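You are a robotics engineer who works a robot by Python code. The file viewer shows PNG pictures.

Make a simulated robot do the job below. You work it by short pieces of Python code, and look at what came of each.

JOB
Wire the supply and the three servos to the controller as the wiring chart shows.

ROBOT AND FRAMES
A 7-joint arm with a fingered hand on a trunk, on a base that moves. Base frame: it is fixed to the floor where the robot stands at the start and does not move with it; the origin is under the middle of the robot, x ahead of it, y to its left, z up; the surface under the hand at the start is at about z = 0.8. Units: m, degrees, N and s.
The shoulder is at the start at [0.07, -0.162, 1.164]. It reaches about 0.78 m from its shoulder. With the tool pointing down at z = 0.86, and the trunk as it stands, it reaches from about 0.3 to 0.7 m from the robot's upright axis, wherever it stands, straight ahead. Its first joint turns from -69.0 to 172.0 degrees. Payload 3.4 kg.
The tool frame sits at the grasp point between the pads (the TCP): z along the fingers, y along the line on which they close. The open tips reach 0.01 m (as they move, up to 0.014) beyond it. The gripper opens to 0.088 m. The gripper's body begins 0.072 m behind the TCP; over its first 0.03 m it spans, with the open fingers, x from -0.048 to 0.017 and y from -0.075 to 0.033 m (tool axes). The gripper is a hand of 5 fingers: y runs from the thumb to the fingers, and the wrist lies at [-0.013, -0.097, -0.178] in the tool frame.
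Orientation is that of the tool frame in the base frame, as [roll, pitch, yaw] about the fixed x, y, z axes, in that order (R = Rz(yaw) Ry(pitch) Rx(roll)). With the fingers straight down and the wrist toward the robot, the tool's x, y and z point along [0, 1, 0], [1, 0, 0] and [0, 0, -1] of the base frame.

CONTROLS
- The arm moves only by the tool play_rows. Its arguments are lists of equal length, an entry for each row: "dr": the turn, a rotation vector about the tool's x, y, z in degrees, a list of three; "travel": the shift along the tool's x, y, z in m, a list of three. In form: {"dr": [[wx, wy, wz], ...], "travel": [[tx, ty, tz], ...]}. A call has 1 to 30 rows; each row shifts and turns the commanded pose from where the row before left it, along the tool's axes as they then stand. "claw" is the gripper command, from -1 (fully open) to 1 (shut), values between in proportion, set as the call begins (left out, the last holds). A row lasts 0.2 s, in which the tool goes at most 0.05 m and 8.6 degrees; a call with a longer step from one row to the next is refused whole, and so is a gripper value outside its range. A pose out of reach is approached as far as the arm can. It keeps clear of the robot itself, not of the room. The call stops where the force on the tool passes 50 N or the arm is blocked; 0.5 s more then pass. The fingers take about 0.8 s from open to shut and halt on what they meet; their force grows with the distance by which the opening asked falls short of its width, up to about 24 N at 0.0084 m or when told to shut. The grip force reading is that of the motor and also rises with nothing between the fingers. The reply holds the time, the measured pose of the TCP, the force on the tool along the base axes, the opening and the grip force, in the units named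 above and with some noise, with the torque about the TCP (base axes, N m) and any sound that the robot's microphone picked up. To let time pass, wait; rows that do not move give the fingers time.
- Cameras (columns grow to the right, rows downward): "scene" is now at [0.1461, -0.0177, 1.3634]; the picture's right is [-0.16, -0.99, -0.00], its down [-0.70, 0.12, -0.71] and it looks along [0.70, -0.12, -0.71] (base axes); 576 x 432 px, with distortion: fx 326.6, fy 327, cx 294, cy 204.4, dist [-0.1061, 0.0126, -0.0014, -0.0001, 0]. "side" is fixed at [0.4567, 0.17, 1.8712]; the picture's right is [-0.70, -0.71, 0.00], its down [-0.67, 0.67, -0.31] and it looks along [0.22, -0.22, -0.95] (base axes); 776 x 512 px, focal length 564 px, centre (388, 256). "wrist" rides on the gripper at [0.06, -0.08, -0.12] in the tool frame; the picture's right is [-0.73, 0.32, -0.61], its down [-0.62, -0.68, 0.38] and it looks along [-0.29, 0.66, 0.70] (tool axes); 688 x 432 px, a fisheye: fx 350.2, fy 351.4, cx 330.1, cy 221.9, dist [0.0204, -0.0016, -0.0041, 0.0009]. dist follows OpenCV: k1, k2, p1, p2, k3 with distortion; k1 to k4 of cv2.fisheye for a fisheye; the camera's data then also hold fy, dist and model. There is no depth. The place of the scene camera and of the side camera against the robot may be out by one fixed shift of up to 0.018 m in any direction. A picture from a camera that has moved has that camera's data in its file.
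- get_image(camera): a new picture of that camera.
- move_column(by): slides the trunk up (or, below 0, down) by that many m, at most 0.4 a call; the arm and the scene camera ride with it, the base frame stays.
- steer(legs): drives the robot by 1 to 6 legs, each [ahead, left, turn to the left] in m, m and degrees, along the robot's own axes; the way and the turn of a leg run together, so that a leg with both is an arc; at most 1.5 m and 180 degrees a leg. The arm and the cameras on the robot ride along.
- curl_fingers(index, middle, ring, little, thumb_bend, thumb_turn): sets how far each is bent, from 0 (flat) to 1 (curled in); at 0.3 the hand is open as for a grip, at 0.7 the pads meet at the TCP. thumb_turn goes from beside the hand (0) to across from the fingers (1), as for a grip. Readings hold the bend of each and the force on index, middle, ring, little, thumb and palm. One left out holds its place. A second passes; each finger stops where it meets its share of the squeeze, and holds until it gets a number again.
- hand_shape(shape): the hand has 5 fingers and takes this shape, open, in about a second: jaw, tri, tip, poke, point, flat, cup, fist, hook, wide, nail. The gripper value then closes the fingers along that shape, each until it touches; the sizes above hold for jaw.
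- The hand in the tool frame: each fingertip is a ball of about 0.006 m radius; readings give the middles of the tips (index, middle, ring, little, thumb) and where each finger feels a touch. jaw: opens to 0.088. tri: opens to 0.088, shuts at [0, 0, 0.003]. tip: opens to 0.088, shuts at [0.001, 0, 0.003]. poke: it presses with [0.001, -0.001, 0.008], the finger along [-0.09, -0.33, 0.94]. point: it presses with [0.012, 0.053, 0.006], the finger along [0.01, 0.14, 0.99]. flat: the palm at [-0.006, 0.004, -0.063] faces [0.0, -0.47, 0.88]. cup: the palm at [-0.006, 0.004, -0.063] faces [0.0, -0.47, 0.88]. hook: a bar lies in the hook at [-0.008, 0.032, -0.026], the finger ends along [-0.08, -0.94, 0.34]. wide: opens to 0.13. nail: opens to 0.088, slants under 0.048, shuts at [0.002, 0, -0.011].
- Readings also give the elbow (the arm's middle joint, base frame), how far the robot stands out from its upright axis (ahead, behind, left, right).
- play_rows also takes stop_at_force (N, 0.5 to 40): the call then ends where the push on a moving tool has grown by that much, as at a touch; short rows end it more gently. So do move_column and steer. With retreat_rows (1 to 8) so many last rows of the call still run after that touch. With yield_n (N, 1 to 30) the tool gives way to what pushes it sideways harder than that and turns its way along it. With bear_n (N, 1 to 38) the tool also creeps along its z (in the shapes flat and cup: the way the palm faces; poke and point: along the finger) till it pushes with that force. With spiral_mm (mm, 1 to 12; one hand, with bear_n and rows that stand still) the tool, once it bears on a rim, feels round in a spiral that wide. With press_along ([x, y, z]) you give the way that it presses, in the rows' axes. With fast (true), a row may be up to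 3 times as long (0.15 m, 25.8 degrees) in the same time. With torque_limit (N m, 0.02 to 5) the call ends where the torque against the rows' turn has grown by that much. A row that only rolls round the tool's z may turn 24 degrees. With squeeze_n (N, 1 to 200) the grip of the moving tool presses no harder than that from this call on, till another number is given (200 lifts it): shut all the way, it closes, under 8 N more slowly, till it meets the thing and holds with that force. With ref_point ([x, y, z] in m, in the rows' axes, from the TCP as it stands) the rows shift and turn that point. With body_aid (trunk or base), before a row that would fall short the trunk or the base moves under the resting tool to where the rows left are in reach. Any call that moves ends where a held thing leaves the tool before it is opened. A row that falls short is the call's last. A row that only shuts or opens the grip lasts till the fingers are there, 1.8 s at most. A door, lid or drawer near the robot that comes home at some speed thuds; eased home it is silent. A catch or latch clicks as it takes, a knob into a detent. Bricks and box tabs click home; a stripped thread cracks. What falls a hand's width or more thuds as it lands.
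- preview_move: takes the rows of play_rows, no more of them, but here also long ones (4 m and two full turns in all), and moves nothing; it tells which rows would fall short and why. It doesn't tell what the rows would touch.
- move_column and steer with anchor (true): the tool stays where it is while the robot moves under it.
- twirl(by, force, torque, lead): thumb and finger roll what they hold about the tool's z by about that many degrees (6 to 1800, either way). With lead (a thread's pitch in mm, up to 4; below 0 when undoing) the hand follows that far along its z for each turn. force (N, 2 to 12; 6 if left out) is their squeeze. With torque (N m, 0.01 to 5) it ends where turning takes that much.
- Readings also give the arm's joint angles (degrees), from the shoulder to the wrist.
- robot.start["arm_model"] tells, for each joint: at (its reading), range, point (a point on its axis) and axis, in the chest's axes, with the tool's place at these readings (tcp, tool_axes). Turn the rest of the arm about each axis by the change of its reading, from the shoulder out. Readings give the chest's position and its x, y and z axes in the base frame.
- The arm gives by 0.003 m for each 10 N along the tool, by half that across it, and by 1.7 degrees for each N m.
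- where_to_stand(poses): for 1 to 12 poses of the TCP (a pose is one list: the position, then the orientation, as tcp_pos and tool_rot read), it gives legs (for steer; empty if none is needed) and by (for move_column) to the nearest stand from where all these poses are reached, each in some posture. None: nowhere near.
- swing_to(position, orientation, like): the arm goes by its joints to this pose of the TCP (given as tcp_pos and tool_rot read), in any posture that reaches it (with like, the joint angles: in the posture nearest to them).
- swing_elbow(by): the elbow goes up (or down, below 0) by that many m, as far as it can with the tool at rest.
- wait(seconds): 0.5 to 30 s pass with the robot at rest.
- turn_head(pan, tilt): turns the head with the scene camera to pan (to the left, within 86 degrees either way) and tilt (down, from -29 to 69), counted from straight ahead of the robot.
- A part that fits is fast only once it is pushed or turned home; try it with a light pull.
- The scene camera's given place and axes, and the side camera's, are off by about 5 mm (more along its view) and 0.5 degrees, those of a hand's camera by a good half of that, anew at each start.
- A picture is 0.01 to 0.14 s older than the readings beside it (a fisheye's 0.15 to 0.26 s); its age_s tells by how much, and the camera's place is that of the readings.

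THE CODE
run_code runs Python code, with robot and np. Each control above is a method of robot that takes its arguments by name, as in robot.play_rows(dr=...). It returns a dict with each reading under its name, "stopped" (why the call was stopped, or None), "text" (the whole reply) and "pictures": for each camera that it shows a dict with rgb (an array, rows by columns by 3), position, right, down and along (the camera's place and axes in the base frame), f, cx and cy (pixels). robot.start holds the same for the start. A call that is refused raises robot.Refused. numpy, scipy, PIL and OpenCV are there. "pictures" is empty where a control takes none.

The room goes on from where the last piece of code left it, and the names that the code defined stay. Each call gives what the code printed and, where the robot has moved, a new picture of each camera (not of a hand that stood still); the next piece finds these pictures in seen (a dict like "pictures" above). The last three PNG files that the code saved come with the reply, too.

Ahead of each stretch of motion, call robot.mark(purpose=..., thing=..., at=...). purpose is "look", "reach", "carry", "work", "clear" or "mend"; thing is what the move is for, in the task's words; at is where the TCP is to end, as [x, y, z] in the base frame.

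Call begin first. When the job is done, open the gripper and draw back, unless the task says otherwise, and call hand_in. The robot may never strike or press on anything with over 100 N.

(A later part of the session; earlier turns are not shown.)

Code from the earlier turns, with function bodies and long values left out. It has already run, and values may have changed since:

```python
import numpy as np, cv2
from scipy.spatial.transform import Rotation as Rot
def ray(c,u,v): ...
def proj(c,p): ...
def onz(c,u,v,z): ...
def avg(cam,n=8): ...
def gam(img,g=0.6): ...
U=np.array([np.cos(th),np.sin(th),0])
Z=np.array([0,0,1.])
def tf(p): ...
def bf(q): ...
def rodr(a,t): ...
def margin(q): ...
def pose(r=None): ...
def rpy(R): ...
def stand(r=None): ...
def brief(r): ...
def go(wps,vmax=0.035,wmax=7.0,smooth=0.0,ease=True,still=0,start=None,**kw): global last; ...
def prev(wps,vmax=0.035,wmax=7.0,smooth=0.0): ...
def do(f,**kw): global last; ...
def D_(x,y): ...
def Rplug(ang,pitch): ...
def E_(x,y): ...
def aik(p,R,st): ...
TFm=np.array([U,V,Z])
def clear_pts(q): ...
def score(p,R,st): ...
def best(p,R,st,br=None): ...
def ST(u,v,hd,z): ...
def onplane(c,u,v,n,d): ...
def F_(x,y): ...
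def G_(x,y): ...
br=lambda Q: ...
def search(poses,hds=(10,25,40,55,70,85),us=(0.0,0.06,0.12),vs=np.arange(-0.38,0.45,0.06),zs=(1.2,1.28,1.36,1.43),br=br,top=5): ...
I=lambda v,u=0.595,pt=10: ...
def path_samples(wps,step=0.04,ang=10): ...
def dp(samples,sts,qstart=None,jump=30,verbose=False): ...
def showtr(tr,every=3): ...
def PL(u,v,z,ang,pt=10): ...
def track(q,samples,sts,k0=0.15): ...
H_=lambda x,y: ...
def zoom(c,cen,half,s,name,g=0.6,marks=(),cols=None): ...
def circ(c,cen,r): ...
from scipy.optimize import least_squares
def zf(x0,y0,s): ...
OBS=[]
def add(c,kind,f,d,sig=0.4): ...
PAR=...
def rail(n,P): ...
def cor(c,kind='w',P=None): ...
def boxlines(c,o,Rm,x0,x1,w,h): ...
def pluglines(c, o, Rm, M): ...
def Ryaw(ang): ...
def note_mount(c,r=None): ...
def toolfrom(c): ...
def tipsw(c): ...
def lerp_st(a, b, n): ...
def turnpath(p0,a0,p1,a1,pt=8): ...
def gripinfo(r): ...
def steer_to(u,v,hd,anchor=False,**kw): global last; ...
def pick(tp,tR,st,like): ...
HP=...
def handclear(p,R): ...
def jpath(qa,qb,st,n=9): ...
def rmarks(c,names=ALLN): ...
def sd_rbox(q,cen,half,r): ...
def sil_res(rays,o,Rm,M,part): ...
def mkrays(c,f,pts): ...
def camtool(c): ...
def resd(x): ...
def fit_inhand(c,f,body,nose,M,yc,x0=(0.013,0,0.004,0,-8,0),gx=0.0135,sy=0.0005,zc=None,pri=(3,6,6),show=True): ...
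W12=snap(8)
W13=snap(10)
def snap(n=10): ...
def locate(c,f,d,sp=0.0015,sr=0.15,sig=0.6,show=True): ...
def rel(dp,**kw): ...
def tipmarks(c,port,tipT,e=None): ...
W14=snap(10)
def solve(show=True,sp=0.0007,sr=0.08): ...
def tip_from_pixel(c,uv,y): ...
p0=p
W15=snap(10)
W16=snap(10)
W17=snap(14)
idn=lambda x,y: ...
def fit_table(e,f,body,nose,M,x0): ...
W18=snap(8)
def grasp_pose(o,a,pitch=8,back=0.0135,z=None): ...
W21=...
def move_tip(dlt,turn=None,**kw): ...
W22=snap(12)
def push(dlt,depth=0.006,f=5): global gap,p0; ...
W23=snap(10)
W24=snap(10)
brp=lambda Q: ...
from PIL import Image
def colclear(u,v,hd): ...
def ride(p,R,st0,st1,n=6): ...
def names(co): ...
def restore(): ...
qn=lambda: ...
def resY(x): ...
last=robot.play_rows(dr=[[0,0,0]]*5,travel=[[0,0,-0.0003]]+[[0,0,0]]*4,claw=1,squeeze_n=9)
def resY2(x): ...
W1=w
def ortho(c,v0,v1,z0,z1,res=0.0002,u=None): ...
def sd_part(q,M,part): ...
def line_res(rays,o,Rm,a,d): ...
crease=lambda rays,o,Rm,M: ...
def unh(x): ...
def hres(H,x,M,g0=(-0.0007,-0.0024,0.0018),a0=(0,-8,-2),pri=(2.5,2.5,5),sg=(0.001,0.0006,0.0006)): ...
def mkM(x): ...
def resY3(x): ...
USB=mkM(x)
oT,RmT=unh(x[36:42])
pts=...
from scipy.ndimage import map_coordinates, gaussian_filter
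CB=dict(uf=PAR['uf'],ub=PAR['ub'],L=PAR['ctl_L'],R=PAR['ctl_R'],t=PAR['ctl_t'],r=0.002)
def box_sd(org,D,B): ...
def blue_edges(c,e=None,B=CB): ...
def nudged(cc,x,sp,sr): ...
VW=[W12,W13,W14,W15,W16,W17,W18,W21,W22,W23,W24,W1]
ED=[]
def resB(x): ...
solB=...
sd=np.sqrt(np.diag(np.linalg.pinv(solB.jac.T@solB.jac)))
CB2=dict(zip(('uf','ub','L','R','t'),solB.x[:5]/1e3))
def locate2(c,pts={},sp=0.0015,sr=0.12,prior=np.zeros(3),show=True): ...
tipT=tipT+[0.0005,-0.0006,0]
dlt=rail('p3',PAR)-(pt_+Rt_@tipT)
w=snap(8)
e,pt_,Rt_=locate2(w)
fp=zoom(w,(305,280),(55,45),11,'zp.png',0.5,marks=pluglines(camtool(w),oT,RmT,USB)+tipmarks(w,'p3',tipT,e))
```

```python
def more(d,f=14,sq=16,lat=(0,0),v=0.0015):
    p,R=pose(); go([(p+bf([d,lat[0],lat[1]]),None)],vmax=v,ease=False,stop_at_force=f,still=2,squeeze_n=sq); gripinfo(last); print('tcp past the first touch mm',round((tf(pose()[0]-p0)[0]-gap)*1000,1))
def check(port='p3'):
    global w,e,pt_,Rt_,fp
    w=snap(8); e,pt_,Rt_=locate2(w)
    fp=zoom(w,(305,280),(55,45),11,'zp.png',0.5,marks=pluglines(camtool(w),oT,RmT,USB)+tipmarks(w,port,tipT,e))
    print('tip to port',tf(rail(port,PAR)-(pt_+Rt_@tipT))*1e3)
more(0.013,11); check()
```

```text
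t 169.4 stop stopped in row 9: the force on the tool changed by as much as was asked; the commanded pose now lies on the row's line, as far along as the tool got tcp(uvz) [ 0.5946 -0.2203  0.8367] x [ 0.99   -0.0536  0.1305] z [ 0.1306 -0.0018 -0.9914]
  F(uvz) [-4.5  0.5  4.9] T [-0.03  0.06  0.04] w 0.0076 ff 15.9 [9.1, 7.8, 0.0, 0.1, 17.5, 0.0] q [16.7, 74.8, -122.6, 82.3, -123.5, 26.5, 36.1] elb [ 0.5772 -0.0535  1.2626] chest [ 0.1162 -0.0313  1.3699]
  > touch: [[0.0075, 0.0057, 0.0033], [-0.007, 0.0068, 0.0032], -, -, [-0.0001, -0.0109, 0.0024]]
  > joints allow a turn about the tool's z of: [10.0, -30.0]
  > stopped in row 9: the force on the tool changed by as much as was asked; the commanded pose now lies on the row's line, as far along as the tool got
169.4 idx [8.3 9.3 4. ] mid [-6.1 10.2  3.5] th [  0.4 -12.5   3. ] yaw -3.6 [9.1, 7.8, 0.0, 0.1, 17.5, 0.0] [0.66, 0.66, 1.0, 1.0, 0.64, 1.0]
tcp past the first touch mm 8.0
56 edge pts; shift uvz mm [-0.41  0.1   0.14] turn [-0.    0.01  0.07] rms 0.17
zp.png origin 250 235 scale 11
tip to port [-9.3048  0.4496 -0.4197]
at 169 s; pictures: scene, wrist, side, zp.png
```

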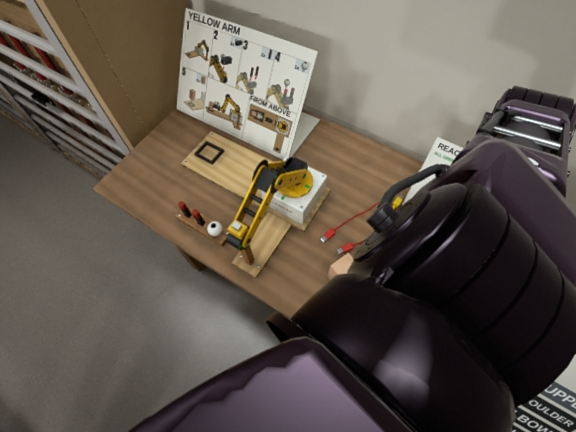

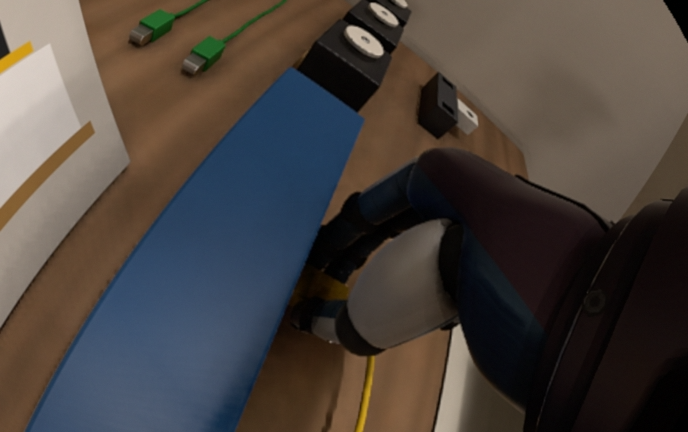

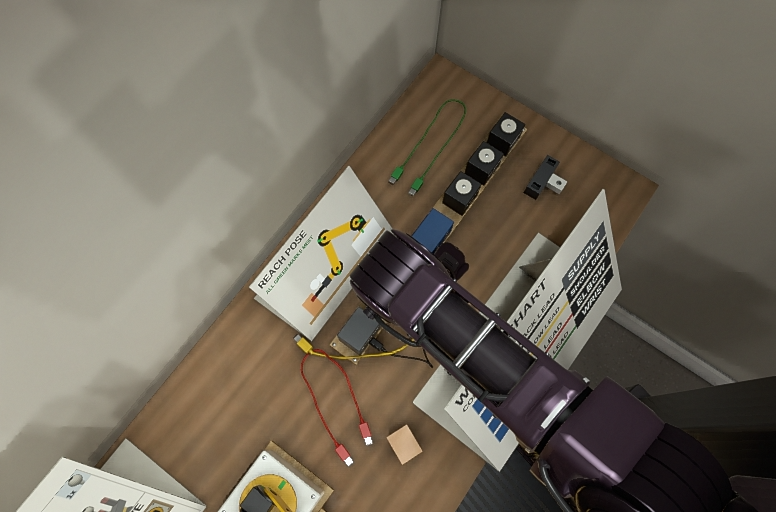

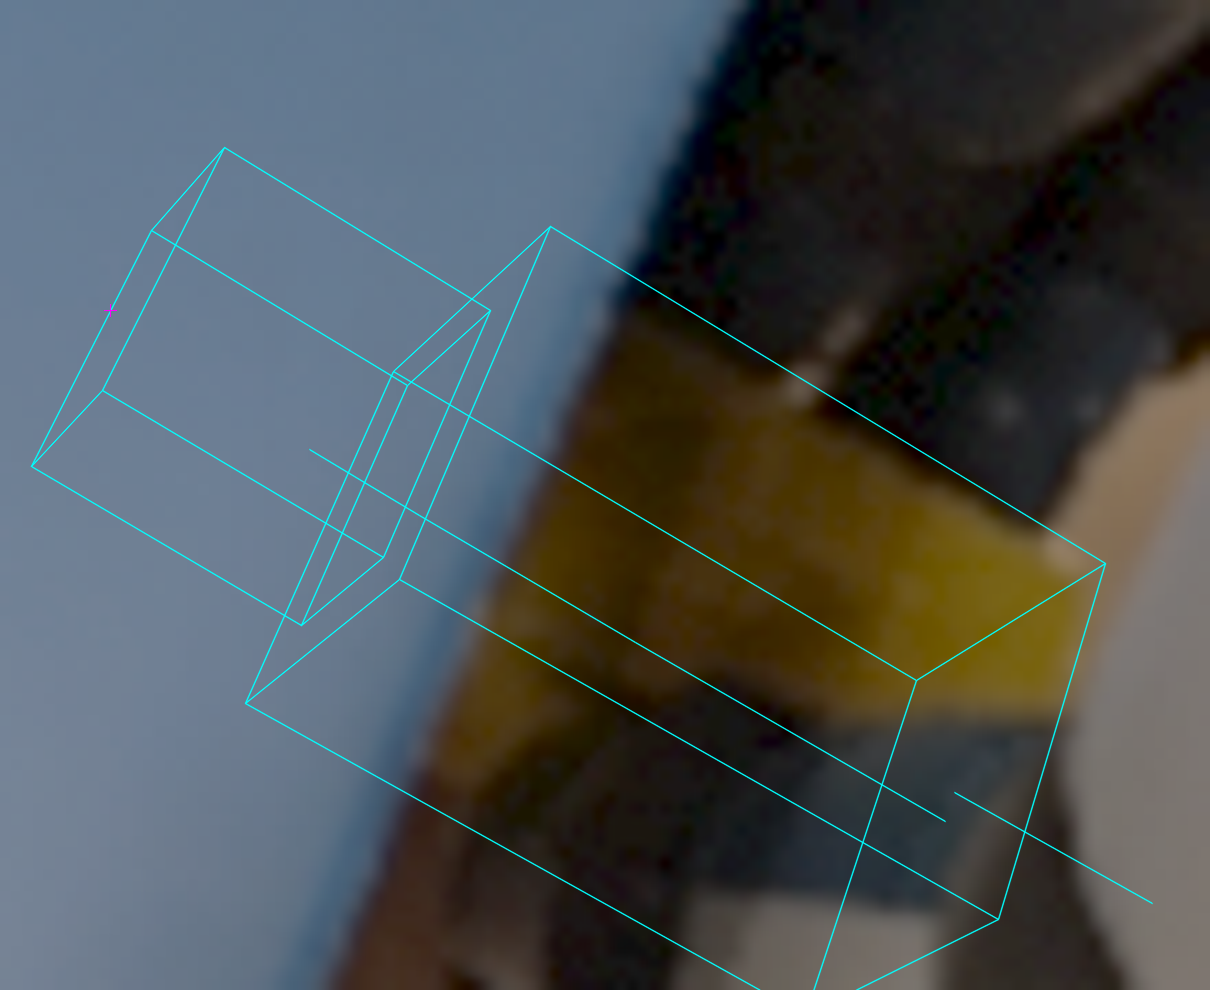

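```python
more(0.014,18,lat=(0,0.001)); check()
```

```text
t 172.0 stop None tcp(uvz) [ 0.6024 -0.222   0.8365] x [ 0.9895 -0.0623  0.1305] z [ 0.1305 -0.0047 -0.9914]
  F(uvz) [-20.1  -0.5   2.4] T [ 0.02  0.11 -0.24] w 0.0082 ff 16.0 [25.5, 6.8, 0.1, 0.0, 17.5, 0.0] q [17.2, 74.7, -123.0, 80.1, -118.6, 25.4, 31.2] elb [ 0.5731 -0.0566  1.2631] chest [ 0.1125 -0.0317  1.3705]
  > mean force: [-19.8, -4.56, 2.22]
  > touch: [[0.0107, 0.0068, 0.0057], [-0.0072, 0.0077, 0.002], -, -, [-0.0021, -0.0101, 0.003]]
  > joints allow a turn about the tool's z of: [10.0, -30.0]
  > heard: snap
172.0 idx [8.1 7.9 3.5] mid [-6.8 10.6  3.3] th [ -2.4 -13.3   2.2] yaw -10.3 [25.5, 6.8, 0.1, 0.0, 17.5, 0.0] [0.67, 0.67, 1.0, 1.0, 0.63, 1.0]
tcp past the first touch mm 15.9
48 edge pts; shift uvz mm [-0.93  0.29 -1.48] turn [0.06 0.01 0.12] rms 0.31
zp.png origin 250 235 scale 11
tip to port [-14.83     0.3509  -0.7364]
at 172 s; pictures: scene, wrist, side, zp.png
```

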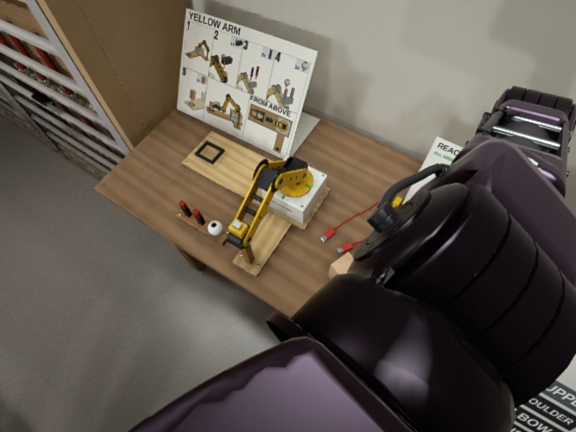

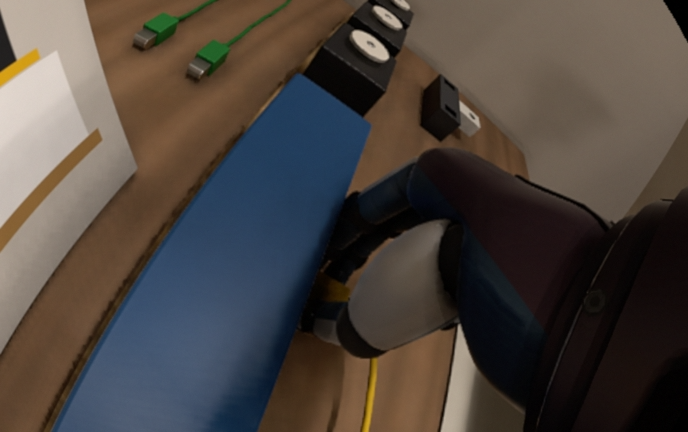

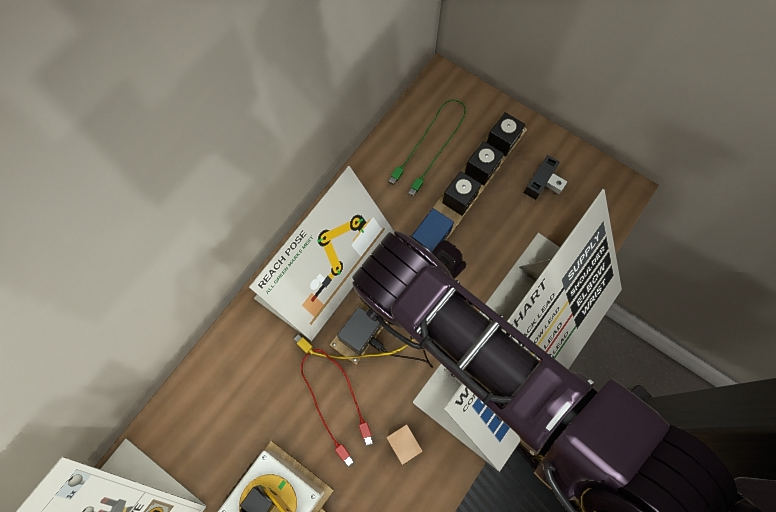

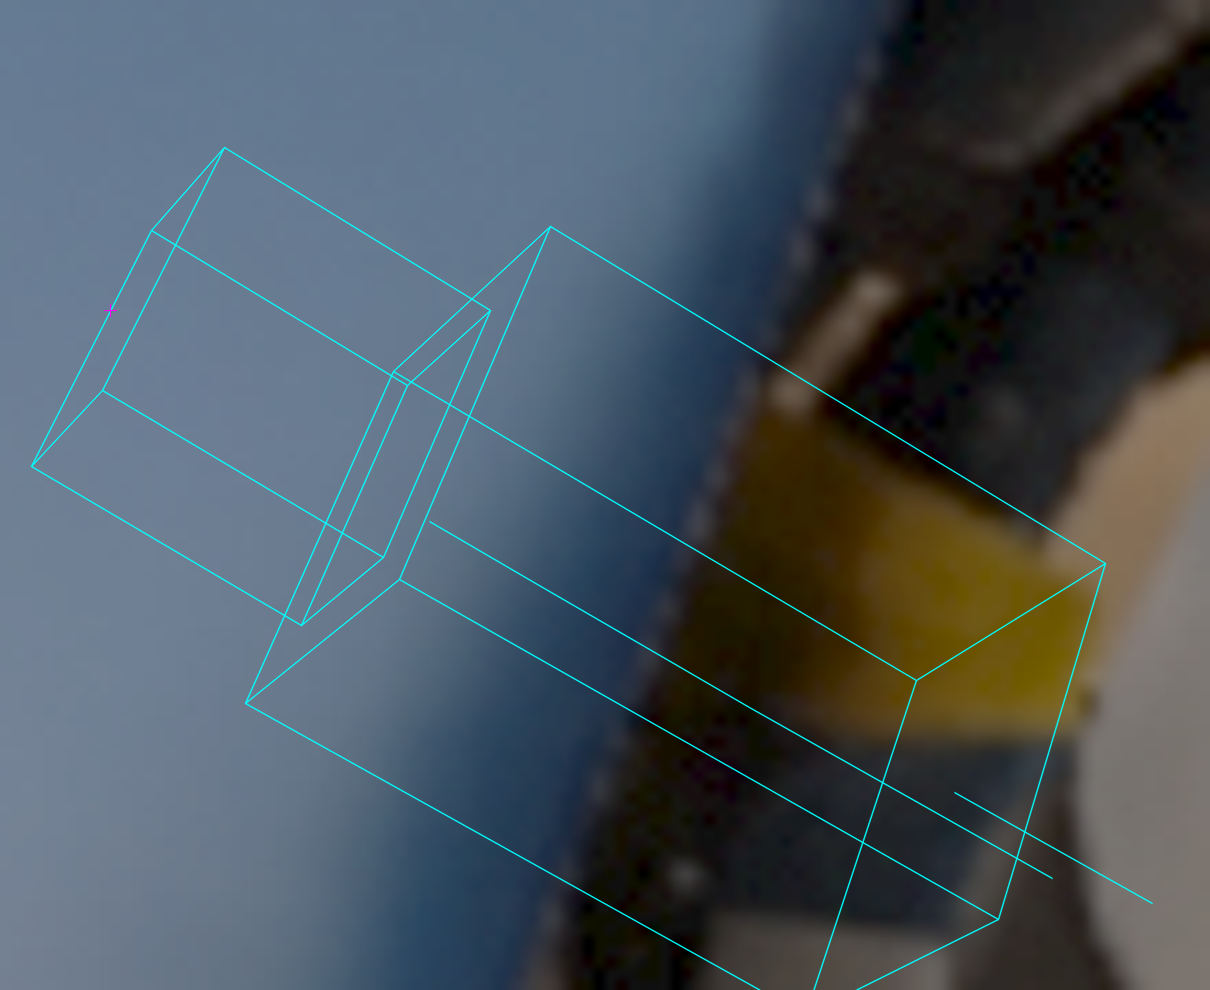

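```python
p,R=pose(); go([(p-U*0.013,None)],vmax=0.004,ease=False,still=3,squeeze_n=12); gripinfo(last); check()
```

```text
t 173.5 stop None tcp(uvz) [ 0.6012 -0.2209  0.8368] x [ 0.9882 -0.0518  0.1444] z [ 0.1443 -0.0041 -0.9895]
  F(uvz) [ 1.7 -0.1  2.7] T [ 0.01 -0.    0.02] w 0.0084 ff 11.8 [7.4, 5.5, 0.0, 0.0, 12.7, 0.0] q [16.5, 75.1, -121.9, 82.4, -124.1, 27.2, 36.6] elb [ 0.5762 -0.0548  1.2679] chest [ 0.1188 -0.0306  1.369 ]
  > mean force: [1.69, 0.1, 2.2]
  > touch: [[0.0073, 0.0062, 0.0029], [-0.0072, 0.0071, 0.0028], -, -, [-0.0014, -0.0103, 0.0034]]
  > joints allow a turn about the tool's z of: [10.0, -30.0]
173.5 idx [6.  9.4 4.1] mid [-6.8  9.9  2.7] th [ -1.3 -14.2   1.7] yaw -2.2 [7.4, 5.5, 0.0, 0.0, 12.7, 0.0] [0.66, 0.66, 1.0, 1.0, 0.64, 1.0]
55 edge pts; shift uvz mm [ 1.4   1.46 -0.03] turn [0.09 0.01 0.06] rms 0.3
zp.png origin 250 235 scale 11
tip to port [-13.9394  -0.6578  -1.5703]
at 174 s; pictures: scene, wrist, side, zp.png
```

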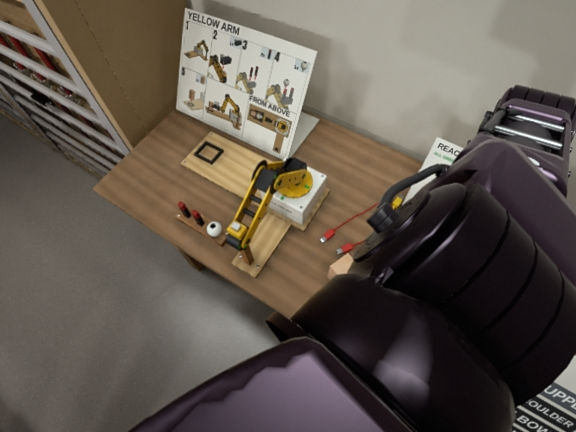

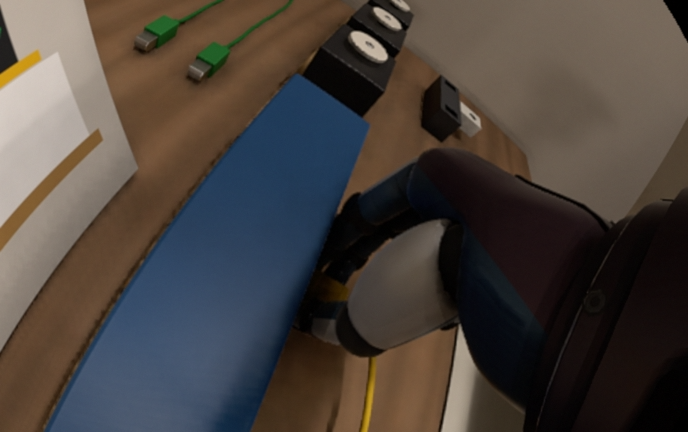

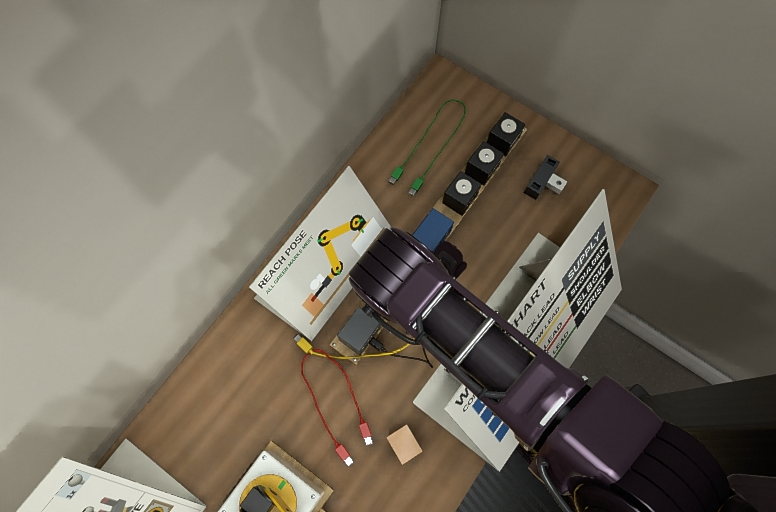

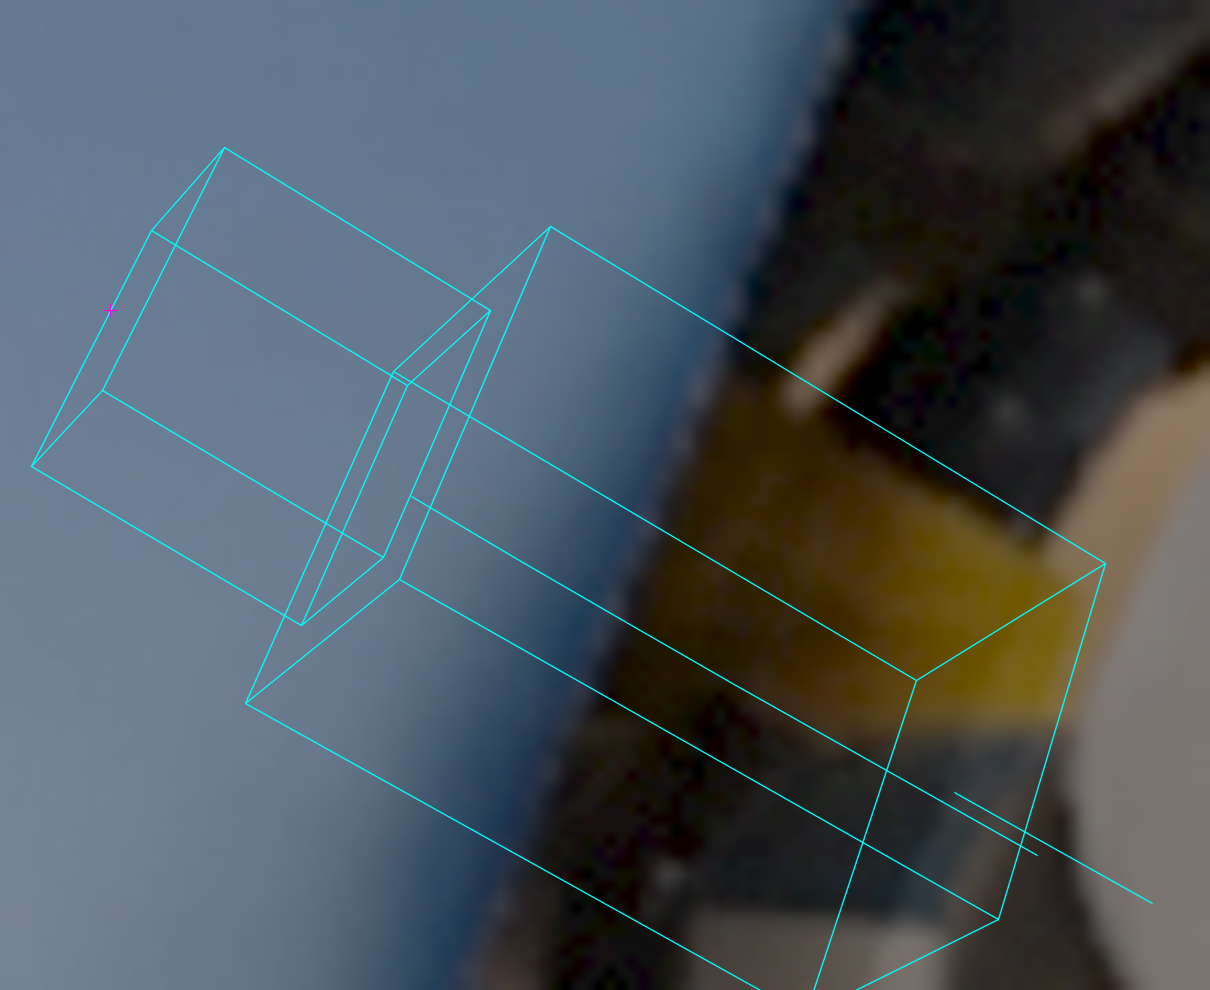

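```python
s=avg('side',14); S2=s
fs=zoom(s,(325,355),(45,35),13,'zs.png',0.7)
sc=avg('scene',10); fsc=zoom(sc,(385,210),(60,50),9,'zc.png',0.7)
cs=cor(S2,'s'); fo=zf(240,295,6)
for n,xy,z in (('tip',(335,250),0.812),('front',(362,277),0.816),('rear',(418,333),0.816),('card corner',(430,275),0.802),('foot back',(85,20),0.802),('railBL',(540,298),0.8146),('railFL',(700,415),0.8146),('red apex',(470,325),0.804),('x',(530,370),0.806),('r1 rear',(738,770),0.816),('r1 tip',(775,897),0.812),('r2 rear',(592,910),0.816),('r2 tip',(665,1017),0.812)):
    print(n,tf(onz(cs,*fo(*xy),z)) if True else '')
```

```text
zs.png origin 280 320 scale 13
zc.png origin 325 160 scale 9
tip [0.7332 0.0378 0.812 ]
front [0.7203 0.0397 0.816 ]
rear [0.6955 0.0431 0.816 ]
card corner [0.7063 0.0261 0.802 ]
foot back [0.8471 0.0263 0.802 ]
railBL [0.6717 0.0124 0.8146]
railFL [0.61   0.0122 0.8146]
red apex [0.6861 0.0312 0.804 ]
x [0.6621 0.0314 0.806 ]
r1 rear [0.5381 0.0894 0.816 ]
r1 tip [0.508  0.1119 0.812 ]
r2 rear [0.5494 0.1462 0.816 ]
r2 tip [0.5144 0.1575 0.812 ]
at 174 s; pictures: zs.png, zc.png
```

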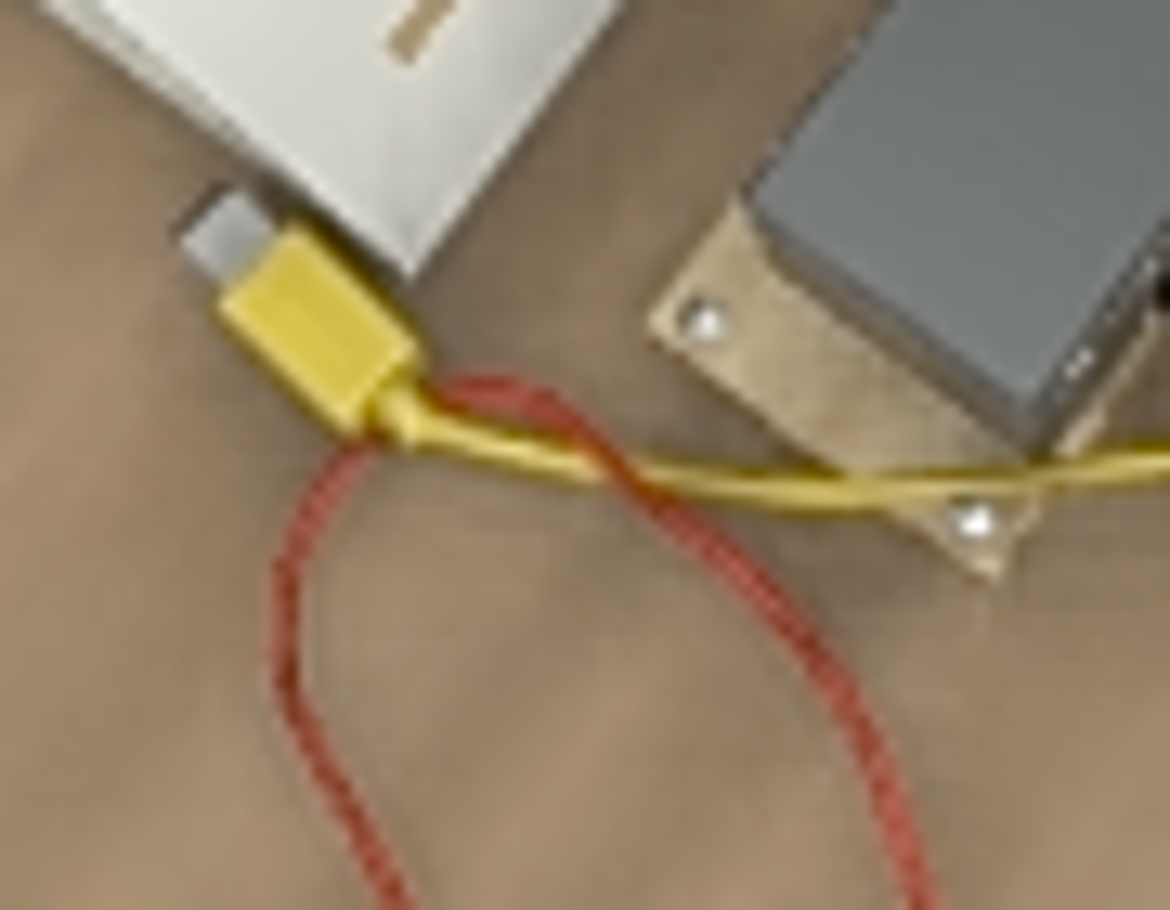

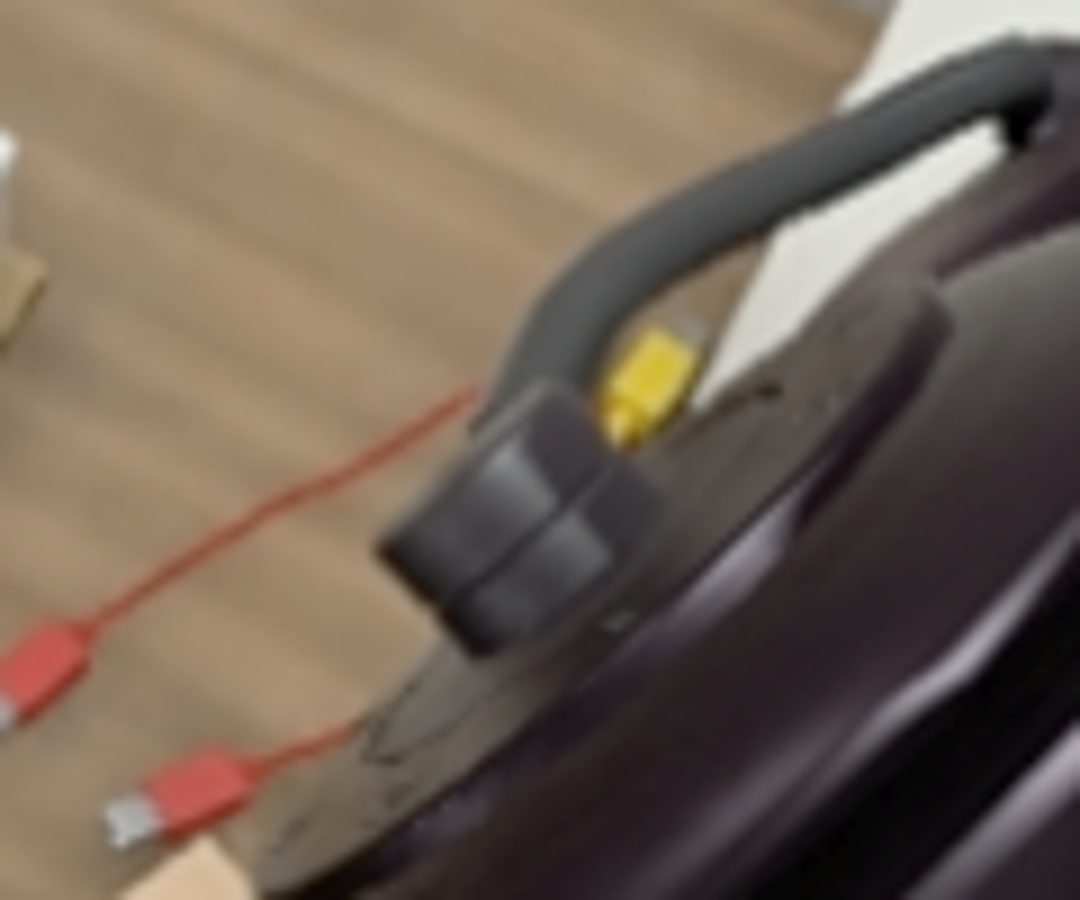

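```python
restore()
stA=stand()
def allb(p,R,st):
    out=[]
    for nm,b in (('q3-,q6+',lambda Q:(Q[:,2]<0)&(Q[:,5]>0)),('q3-,q6-',lambda Q:(Q[:,2]<0)&(Q[:,5]<0)),('q3+',lambda Q:Q[:,2]>0)):
        s,x=best(p,R,st,b)
        if s>-1: out.append(f'{nm} {s:.2f} {x[0]} cl {x[1]} mg {x[2]}')
    return out
for nm,g in dict(r1=PL(0.529,0.096,0.812,143,8),r2=PL(0.539,0.15,0.812,162,8),a=PL(0.535,0.095,0.812,100,8),b=PL(0.555,0.115,0.812,100,8),c=PL(0.59,0.11,0.812,85,8),d=PL(0.645,0.07,0.812,30,8),y2=PL(0.70,0.042,0.812,-8,8),el=I(-0.458,0.6,8)).items():
    print(nm,handclear(*g))
    for st_,lab in ((stA,'A'),(stA[:3]+(1.44,),'A hi'),(ST(0.115,-0.12,86,1.37),'B')):
        for l in allb(*g,st_): print('    ',lab,l)
print(HP.round(3))
```

```text
r1 (0.003, 0.064)
     A q3-,q6+ 0.82 [  36.   66. -129.   93.  135.   52.  -11.] cl 0.091 mg 18
     A q3-,q6- 0.78 [  2.  69. -83.  93. -47. -41. 154.] cl 0.089 mg 18
     A q3+ 0.65 [157. 115. 132.  93. -45. -32. 139.] cl 0.085 mg 13
     A hi q3-,q6+ 0.62 [  21.   54. -116.   70.  130.   46.   -3.] cl 0.081 mg 31
     A hi q3-,q6- 0.54 [ -5.  55. -71.  70. -60. -31. 161.] cl 0.078 mg 11
     A hi q3+ 0.36 [161. 131. 137.  70. -64. -21. 148.] cl 0.068 mg 9
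     B q3-,q6+ 0.78 [  33.   64. -110.   89.  148.   40.  -29.] cl 0.089 mg 16
     B q3-,q6- 0.78 [  33.   64. -110.   89.  -32.  -40.  151.] cl 0.089 mg 21
     B q3+ 0.17 [167. 122. 139.  89. -19. -28. 107.] cl 0.08 mg 3
r2 (0.003, 0.063)
     A q3-,q6+ 1.49 [  35.   67. -117.   84.  117.   32.  -14.] cl 0.125 mg 30
     A q3-,q6- 1.35 [ -9.  66. -54.  84. -58. -14. 141.] cl 0.118 mg 31
     A q3+ 0.36 [163. 118. 139.  84. -47.  -9. 123.] cl 0.113 mg 7
     A hi q3-,q6+ 1.26 [  27.   52. -118.   60.  106.   34.    6.] cl 0.113 mg 29
     A hi q3-,q6- 0.93 [  -9.   48.  -43.   60. -139.   -7. -152.] cl 0.097 mg 20
     A hi q3+ 0.51 [  35.    9.  136.   60.   -8.  -71. -125.] cl 0.084 mg 10
     B q3-,q6+ 1.42 [  41.   61. -112.   77.  129.   22.  -23.] cl 0.121 mg 35
     B q3-,q6- 1.38 [ 27.  62. -90.  77. -44. -16. 140.] cl 0.119 mg 32
     B q3+ 0.48 [  54.    3.  135.   77.  -17.  -71. -122.] cl 0.078 mg 10
a (0.003, 0.037)
     A q3-,q6+ -0.15 [-23.  55. -39.  99. 164.  61. -42.] cl 0.043 mg 0
     A q3-,q6- 0.06 [  25.   63. -107.   99.   -9.  -67.  170.] cl 0.053 mg 2
     A q3+ 0.11 [ 49.  -5. 145.  99.  17. -59. -92.] cl 0.055 mg 2
     A hi q3-,q6+ -0.20 [  1.  51. -75.  77. 163.  55. -21.] cl 0.04 mg 1
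     A hi q3-,q6- 0.01 [  39.   42. -143.   77.   -1.  -60. -164.] cl 0.051 mg 4
     A hi q3+ -0.00 [ 39.  -3. 144.  77.  25. -48. -98.] cl 0.05 mg 3
     B q3-,q6+ -0.93 [-21.  24.  -1.  93. 164.  56. -90.] cl 0.004 mg 0
     B q3-,q6- 0.01 [ 22.  58. -89.  93.  -0. -65. 152.] cl 0.051 mg 16
     B q3+ -0.05 [ 58.  -8. 144.  93.  17. -44. -95.] cl 0.048 mg 3
b (0.003, 0.05)
     A q3-,q6- 0.38 [  23.   64. -100.   96.   -7.  -63.  164.] cl 0.07 mg 8
     A q3+ 0.54 [ 46. -10. 134.  96.  15. -53. -80.] cl 0.077 mg 13
     A hi q3-,q6+ 0.01 [ -2.  50. -64.  74. 164.  50. -29.] cl 0.051 mg 0
     A hi q3-,q6- 0.22 [ 15.  52. -94.  74. -11. -54. 167.] cl 0.061 mg 5
     A hi q3+ 0.45 [ 38.  -5. 136.  74.  23. -42. -90.] cl 0.072 mg 11
     B q3-,q6- 0.32 [  44.   55. -117.   88.    7.  -60.  163.] cl 0.066 mg 9
     B q3+ 0.38 [ 57.  -8. 139.  88.  13. -39. -90.] cl 0.069 mg 8
c (0.003, 0.034)
     A q3-,q6- 0.69 [  3.  63. -68.  92.   1. -63. 156.] cl 0.084 mg 16
     A q3+ 0.71 [ 46.  -9. 129.  92.   9. -39. -62.] cl 0.086 mg 14
     A hi q3-,q6+ -0.23 [-16.  34. -18.  69. 164.  48. -57.] cl 0.039 mg 0
     A hi q3-,q6- 0.50 [  9.  51. -77.  69.  -1. -53. 161.] cl 0.075 mg 11
     A hi q3+ 0.80 [ 36.  -4. 128.  69.  20. -27. -69.] cl 0.09 mg 19
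     B q3-,q6+ 0.35 [  59.   49. -140.   83. -156.   55.   -0.] cl 0.091 mg 7
     B q3-,q6- 0.67 [ 34.  57. -98.  83.  15. -62. 158.] cl 0.083 mg 14
     B q3+ 0.72 [ 54.  -9. 131.  83.   5. -25. -65.] cl 0.087 mg 14
d (0.003, 0.0)
     A q3-,q6+ 1.22 [  46.   60. -120.   74. -122.   57.    5.] cl 0.115 mg 24
     A q3-,q6- 0.29 [  3.  57. -49.  74.  35. -75. 165.] cl 0.115 mg 6
     A q3+ 0.91 [ 21.  -5.  79.  74. -58. -56.  82.] cl 0.1 mg 18
     A hi q3-,q6+ 1.29 [  35.   44. -119.   46. -111.   46.   -5.] cl 0.115 mg 28
     A hi q3-,q6- 0.84 [  7.  41. -43.  46.  25. -64. 155.] cl 0.103 mg 17
     A hi q3+ 1.29 [ 30.   5. 106.  46. -94. -34. 101.] cl 0.115 mg 28
     B q3-,q6+ 1.15 [  53.   48. -124.   59. -108.   58.   -6.] cl 0.115 mg 23
     B q3-,q6- 0.34 [ 31.  51. -78.  59.  48. -73. 165.] cl 0.115 mg 7
     B q3+ 1.23 [  52.    2.  122.   59. -119.  -31.  101.] cl 0.115 mg 25
y2 (0.003, 0.0)
     A q3-,q6+ 1.10 [  41.   51. -120.   33.  -70.   59.  -18.] cl 0.108 mg 22
     A q3-,q6- 0.58 [  45.   49. -135.   33.  123.  -56.  160.] cl 0.108 mg 12
     A q3+ 1.14 [  41.   24.  121.   33. -113.  -58.  126.] cl 0.108 mg 23
el (0.021, 0.0)
     B q3-,q6+ 1.41 [ -27.   64.  -93.   55. -135.    8.   39.] cl 0.12 mg 29
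     B q3-,q6- 1.41 [ -19.   63. -107.   55.   25.   -6. -114.] cl 0.121 mg 40
     B q3+ 1.38 [ 142.  117.  108.   55. -124.   13.   18.] cl 0.119 mg 28
[[-0.048  0.04  -0.02 ]
 [-0.048  0.04  -0.07 ]
 [-0.048 -0.03   0.   ]
 [-0.048 -0.055 -0.06 ]
 [-0.048 -0.075 -0.1  ]
 [-0.048  0.02  -0.1  ]
 [ 0.02   0.04  -0.02 ]
 [ 0.02   0.04  -0.07 ]
 [ 0.02  -0.03   0.   ]
 [ 0.02  -0.055 -0.06 ]
 [ 0.02  -0.075 -0.1  ]
 [ 0.02   0.02  -0.1  ]
 [ 0.04  -0.1   -0.14 ]
 [ 0.04  -0.1   -0.1  ]
 [ 0.04  -0.06  -0.14 ]
 [ 0.04  -0.06  -0.1  ]
 [ 0.08  -0.1   -0.14 ]
 [ 0.08  -0.1   -0.1  ]
 [ 0.08  -0.06  -0.14 ]
 [ 0.08  -0.06  -0.1  ]
 [ 0.     0.012  0.009]
 [ 0.    -0.016  0.009]]
at 174 s; pictures: none, as the robot has not moved
```

```python
for nm,g in dict(b=PL(0.555,0.10,0.812,100,8),b2=PL(0.555,0.10,0.812,115,8),c=PL(0.59,0.10,0.812,90,8)).items():
    for lab,b in (('q5+',lambda Q:(Q[:,2]<0)&(Q[:,5]>0)&(Q[:,4]>0)),('q5-',lambda Q:(Q[:,2]<0)&(Q[:,5]>0)&(Q[:,4]<0))):
        print(nm,lab); _=search([g],hds=(60,75,87,100),us=(0.05,0.115),vs=(-0.2,-0.1,-0.03,0.06,0.15),zs=(1.28,1.37,1.44),br=b,top=2)
```

```text
b q5+
0.55 (100, 0.05, 0.15, 1.28)
     [  -9.   79. -116.   95.  143.   70.   41.] 0.078 11 [0.51 0.2  1.2 ]
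0.55 (87, 0.115, 0.15, 1.37)
     [  11.   65. -125.   90.  151.   70.   23.] 0.078 11 [0.55 0.14 1.22]
b q5-
0.38 (75, 0.115, -0.2, 1.28)
     [  71.   45. -128.   96. -156.   65.  -30.] 0.069 8 [ 0.56 -0.09  1.19]
0.38 (60, 0.115, -0.2, 1.28)
     [  65.   30. -115.   87. -155.   67.  -46.] 0.069 9 [ 0.54 -0.14  1.15]
b2 q5+
0.66 (87, 0.115, 0.15, 1.28)
     [-38.  83. -71. 107. 130.  66.   7.] 0.083 15 [0.58 0.09 1.22]
0.66 (87, 0.115, 0.06, 1.28)
     [  26.   85. -122.  114.  145.   64.   -5.] 0.083 17 [0.59 0.03 1.23]
b2 q5-
0.29 (60, 0.115, -0.2, 1.28)
     [  78.   26. -138.   89. -158.   51.  -38.] 0.076 6 [ 0.55 -0.11  1.2 ]
0.18 (60, 0.05, -0.2, 1.28)
     [  68.   36. -118.   77. -156.   44.  -62.] 0.059 8 [ 0.49 -0.16  1.17]
c q5+
0.91 (100, 0.05, 0.15, 1.28)
     [-41.  82. -75.  92. 146.  57.  41.] 0.103 18 [0.51 0.18 1.22]
0.86 (100, 0.115, 0.15, 1.37)
     [-45.  61. -55.  82. 147.  55.  21.] 0.096 17 [0.54 0.11 1.24]
c q5-
0.74 (75, 0.115, -0.2, 1.28)
     [  72.   44. -128.   90. -148.   64.  -28.] 0.087 16 [ 0.56 -0.09  1.19]
0.68 (60, 0.115, -0.2, 1.28)
     [  66.   29. -115.   79. -149.   67.  -44.] 0.084 14 [ 0.54 -0.13  1.15]
at 174 s; pictures: none, as the robot has not moved
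```

```python
restore()
p,R=pose()
robot.mark(purpose='clear',thing='yellow lead, plug in port 3',at=[float(x) for x in p+bf([-0.015,0,0.05])])
last=robot.play_rows(dr=[[0,0,0]]*2,travel=[[0,0,0]]*2,claw=0.3); gripinfo(last)
p,R=pose()
H=PL(0.682,0.052,0.895,-6,10)
wps=[(p+bf([-0.006,0,0.02]),R),PL(0.588,-0.19,0.893,-3,9),PL(0.62,-0.03,0.90,-4,10),H]
sm=path_samples([(p,R)]+wps); tr=track(qn(),sm,stand()); showtr(tr,3); print([handclear(*s) for s in sm])
robot.mark(purpose='mend',thing='yellow lead, second plug: draw it away from the card and out of the red loop',at=[float(x) for x in bf([0.70,0.042,0.812])])
go(wps,vmax=0.033,smooth=0.02,still=2,squeeze_n=7)
do('hand_shape',shape='tip'); gripinfo(last); print(last['fingertips'])
w=snap(10); W3_=w; Image.fromarray(gam(w['rgb'],0.6)).resize((1376,864),Image.BICUBIC).save('wrist_now.png')
```

```text
175.0 idx [ 7.1 21.8  3.3] mid [-6.8 21.9  2.8] th [ -0.3 -21.7   3.6] yaw -0.4 [0.0, 0.0, 0.1, 0.0, 0.0, 0.0] [0.56, 0.56, 0.96, 0.96, 0.57, 1.0]
    0 [  16.   75. -121.   82. -124.   27.   36.] 0.139 26 [ 0.58 -0.06  1.26]
    3 [  20.   87. -115.  100. -130.   40.   37.] 0.123 32 [ 0.59 -0.07  1.33]
    6 [  29.   86. -106.  100. -117.   56.   25.] 0.141 25 [ 0.59 -0.06  1.32]
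    9 [  37.   80.  -99.   90. -108.   68.   15.] 0.153 13 [ 0.59 -0.03  1.3 ]
    11 [  42.   72.  -96.   73. -102.   74.    4.] 0.097 7 [0.59 0.01 1.28]
[(0.026, 0.0), (0.046, 0.0), (0.065, 0.005), (0.084, 0.021), (0.086, 0.017), (0.087, 0.015), (0.088, 0.016), (0.09, 0.018), (0.091, 0.019), (0.083, 0.017), (0.067, 0.016), (0.059, 0.03)]
t 178.1 stop None tcp(uvz) [0.6814 0.0534 0.8984] x [ 0.9805 -0.1065  0.165 ] z [ 0.1643 -0.0161 -0.9863]
  F(uvz) [0.5 0.4 0. ] T [ 0.01 -0.    0.  ] w 0.0307 ff 0.0 [0.0, 0.0, 0.0, 0.0, 0.0, 0.1] q [46.6, 72.6, -101.4, 73.6, -99.7, 72.6, 4.3] elb [0.5843 0.0111 1.2821] chest [ 0.1182 -0.0314  1.3687]
  > mean force: [0.17, 0.39, -0.34]
  > joints allow a turn about the tool's z of: [240.0, -80.0]
t 179.0 stop None tcp(uvz) [0.6815 0.0531 0.8984] x [ 0.9805 -0.1065  0.165 ] z [ 0.1643 -0.0161 -0.9863]
  F(uvz) [-0.2  0.6  0.6] T [-0.01 -0.03  0.01] w 0.0819 ff 0.0 [0.1, 0.0, 0.0, 0.0, 0.0, 0.1] q [46.6, 72.6, -101.4, 73.6, -99.8, 72.5, 4.3] elb [0.5843 0.0111 1.2821] chest [ 0.1182 -0.0313  1.3687]
179.0 idx [ 0.4 49.1  1.7] mid [ -7.1  -3.4 -37.9] th [ -0.3 -48.4   1.2] yaw 81.9 [0.1, 0.0, 0.0, 0.0, 0.0, 0.1] [0.3, 0.92, 0.95, 0.96, 0.36, 0.98]
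[[0.0004, 0.0491, 0.0017], [-0.0071, -0.0034, -0.0379], [-0.0206, -0.0061, -0.0458], [-0.0311, -0.0071, -0.052], [-0.0003, -0.0484, 0.0012]]
at 179 s; pictures: scene, wrist, side, wrist_now.png
```

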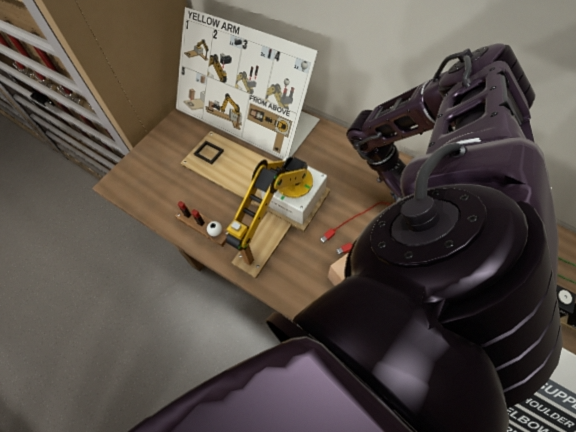

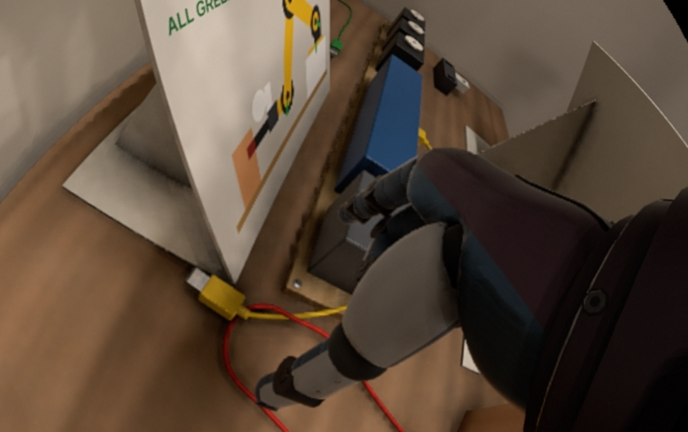

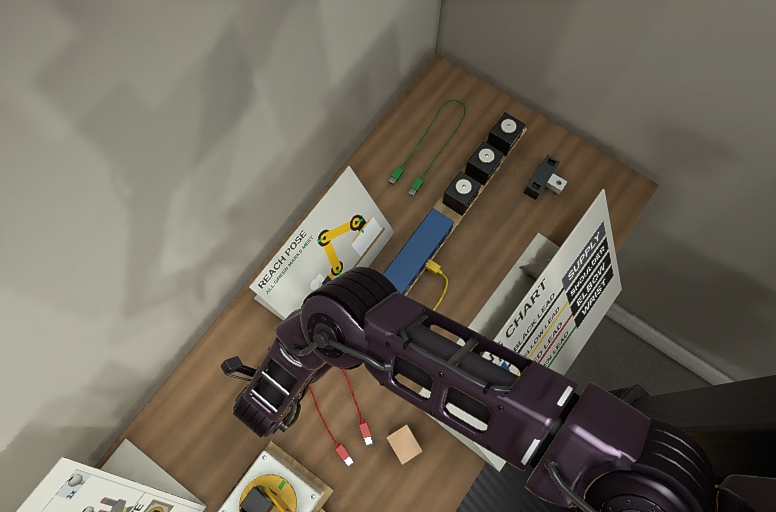

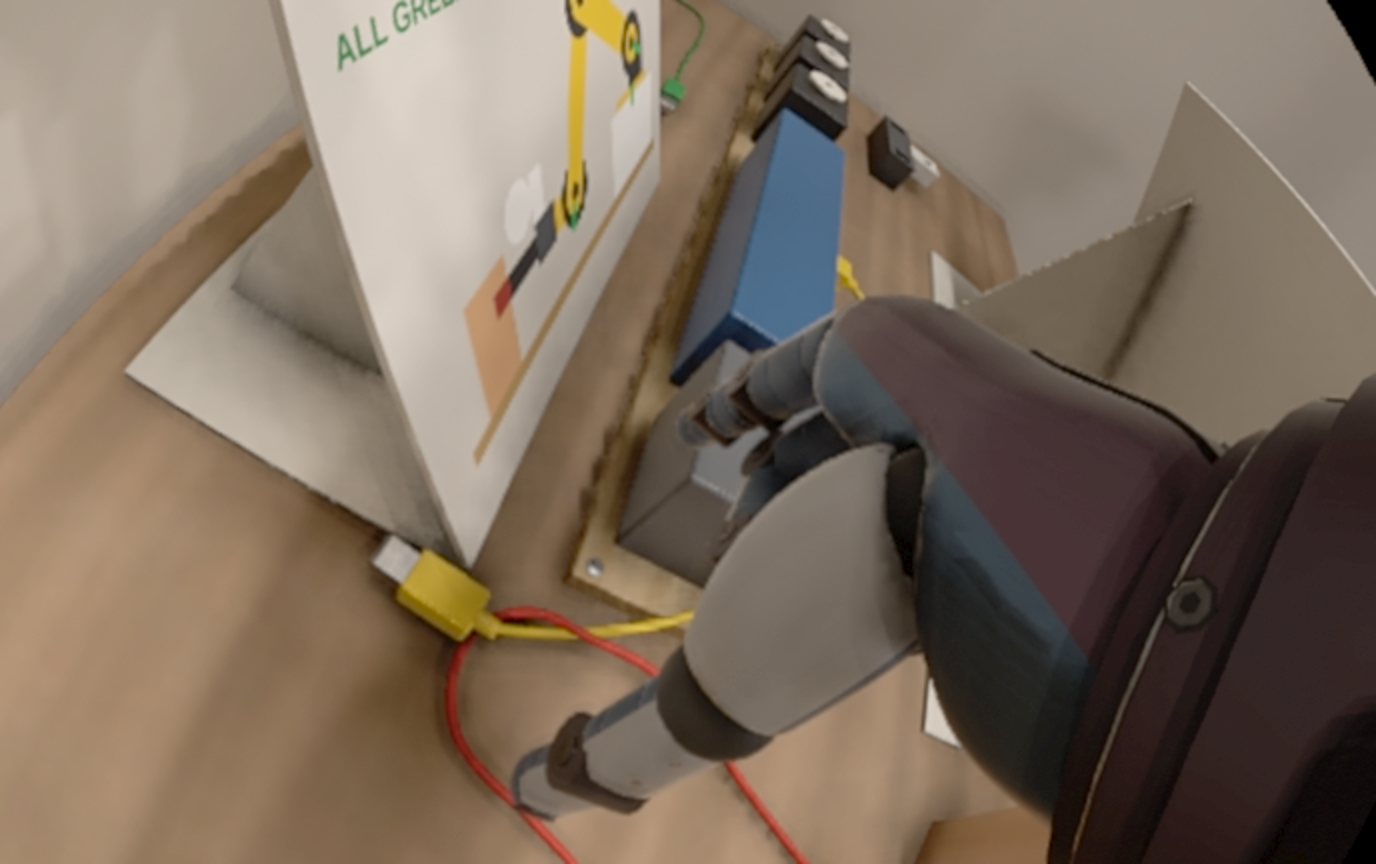

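```python
fy=zoom(W3_,(245,305),(70,55),9,'z.png',0.6)
e,pt_,Rt_=locate(W3_,zf(0,0,2),dict(sup_TBL=(695,480),sup_BBL=(617,541),ctl_TBL=(732,313),ctl_TBR=(786,110),ctl_TFR=(843,152)),sp=0.0015)
```

```text
z.png origin 175 250 scale 9
camera shift uvz mm [-1.35 -0.66 -0.42] turn [ 0.09  0.11 -0.02] res px [-0.3 -1.3  0.6  0.7  0.   0.5 -0.8 -0.2  0.5  0.3]
at 179 s; pictures: z.png
```

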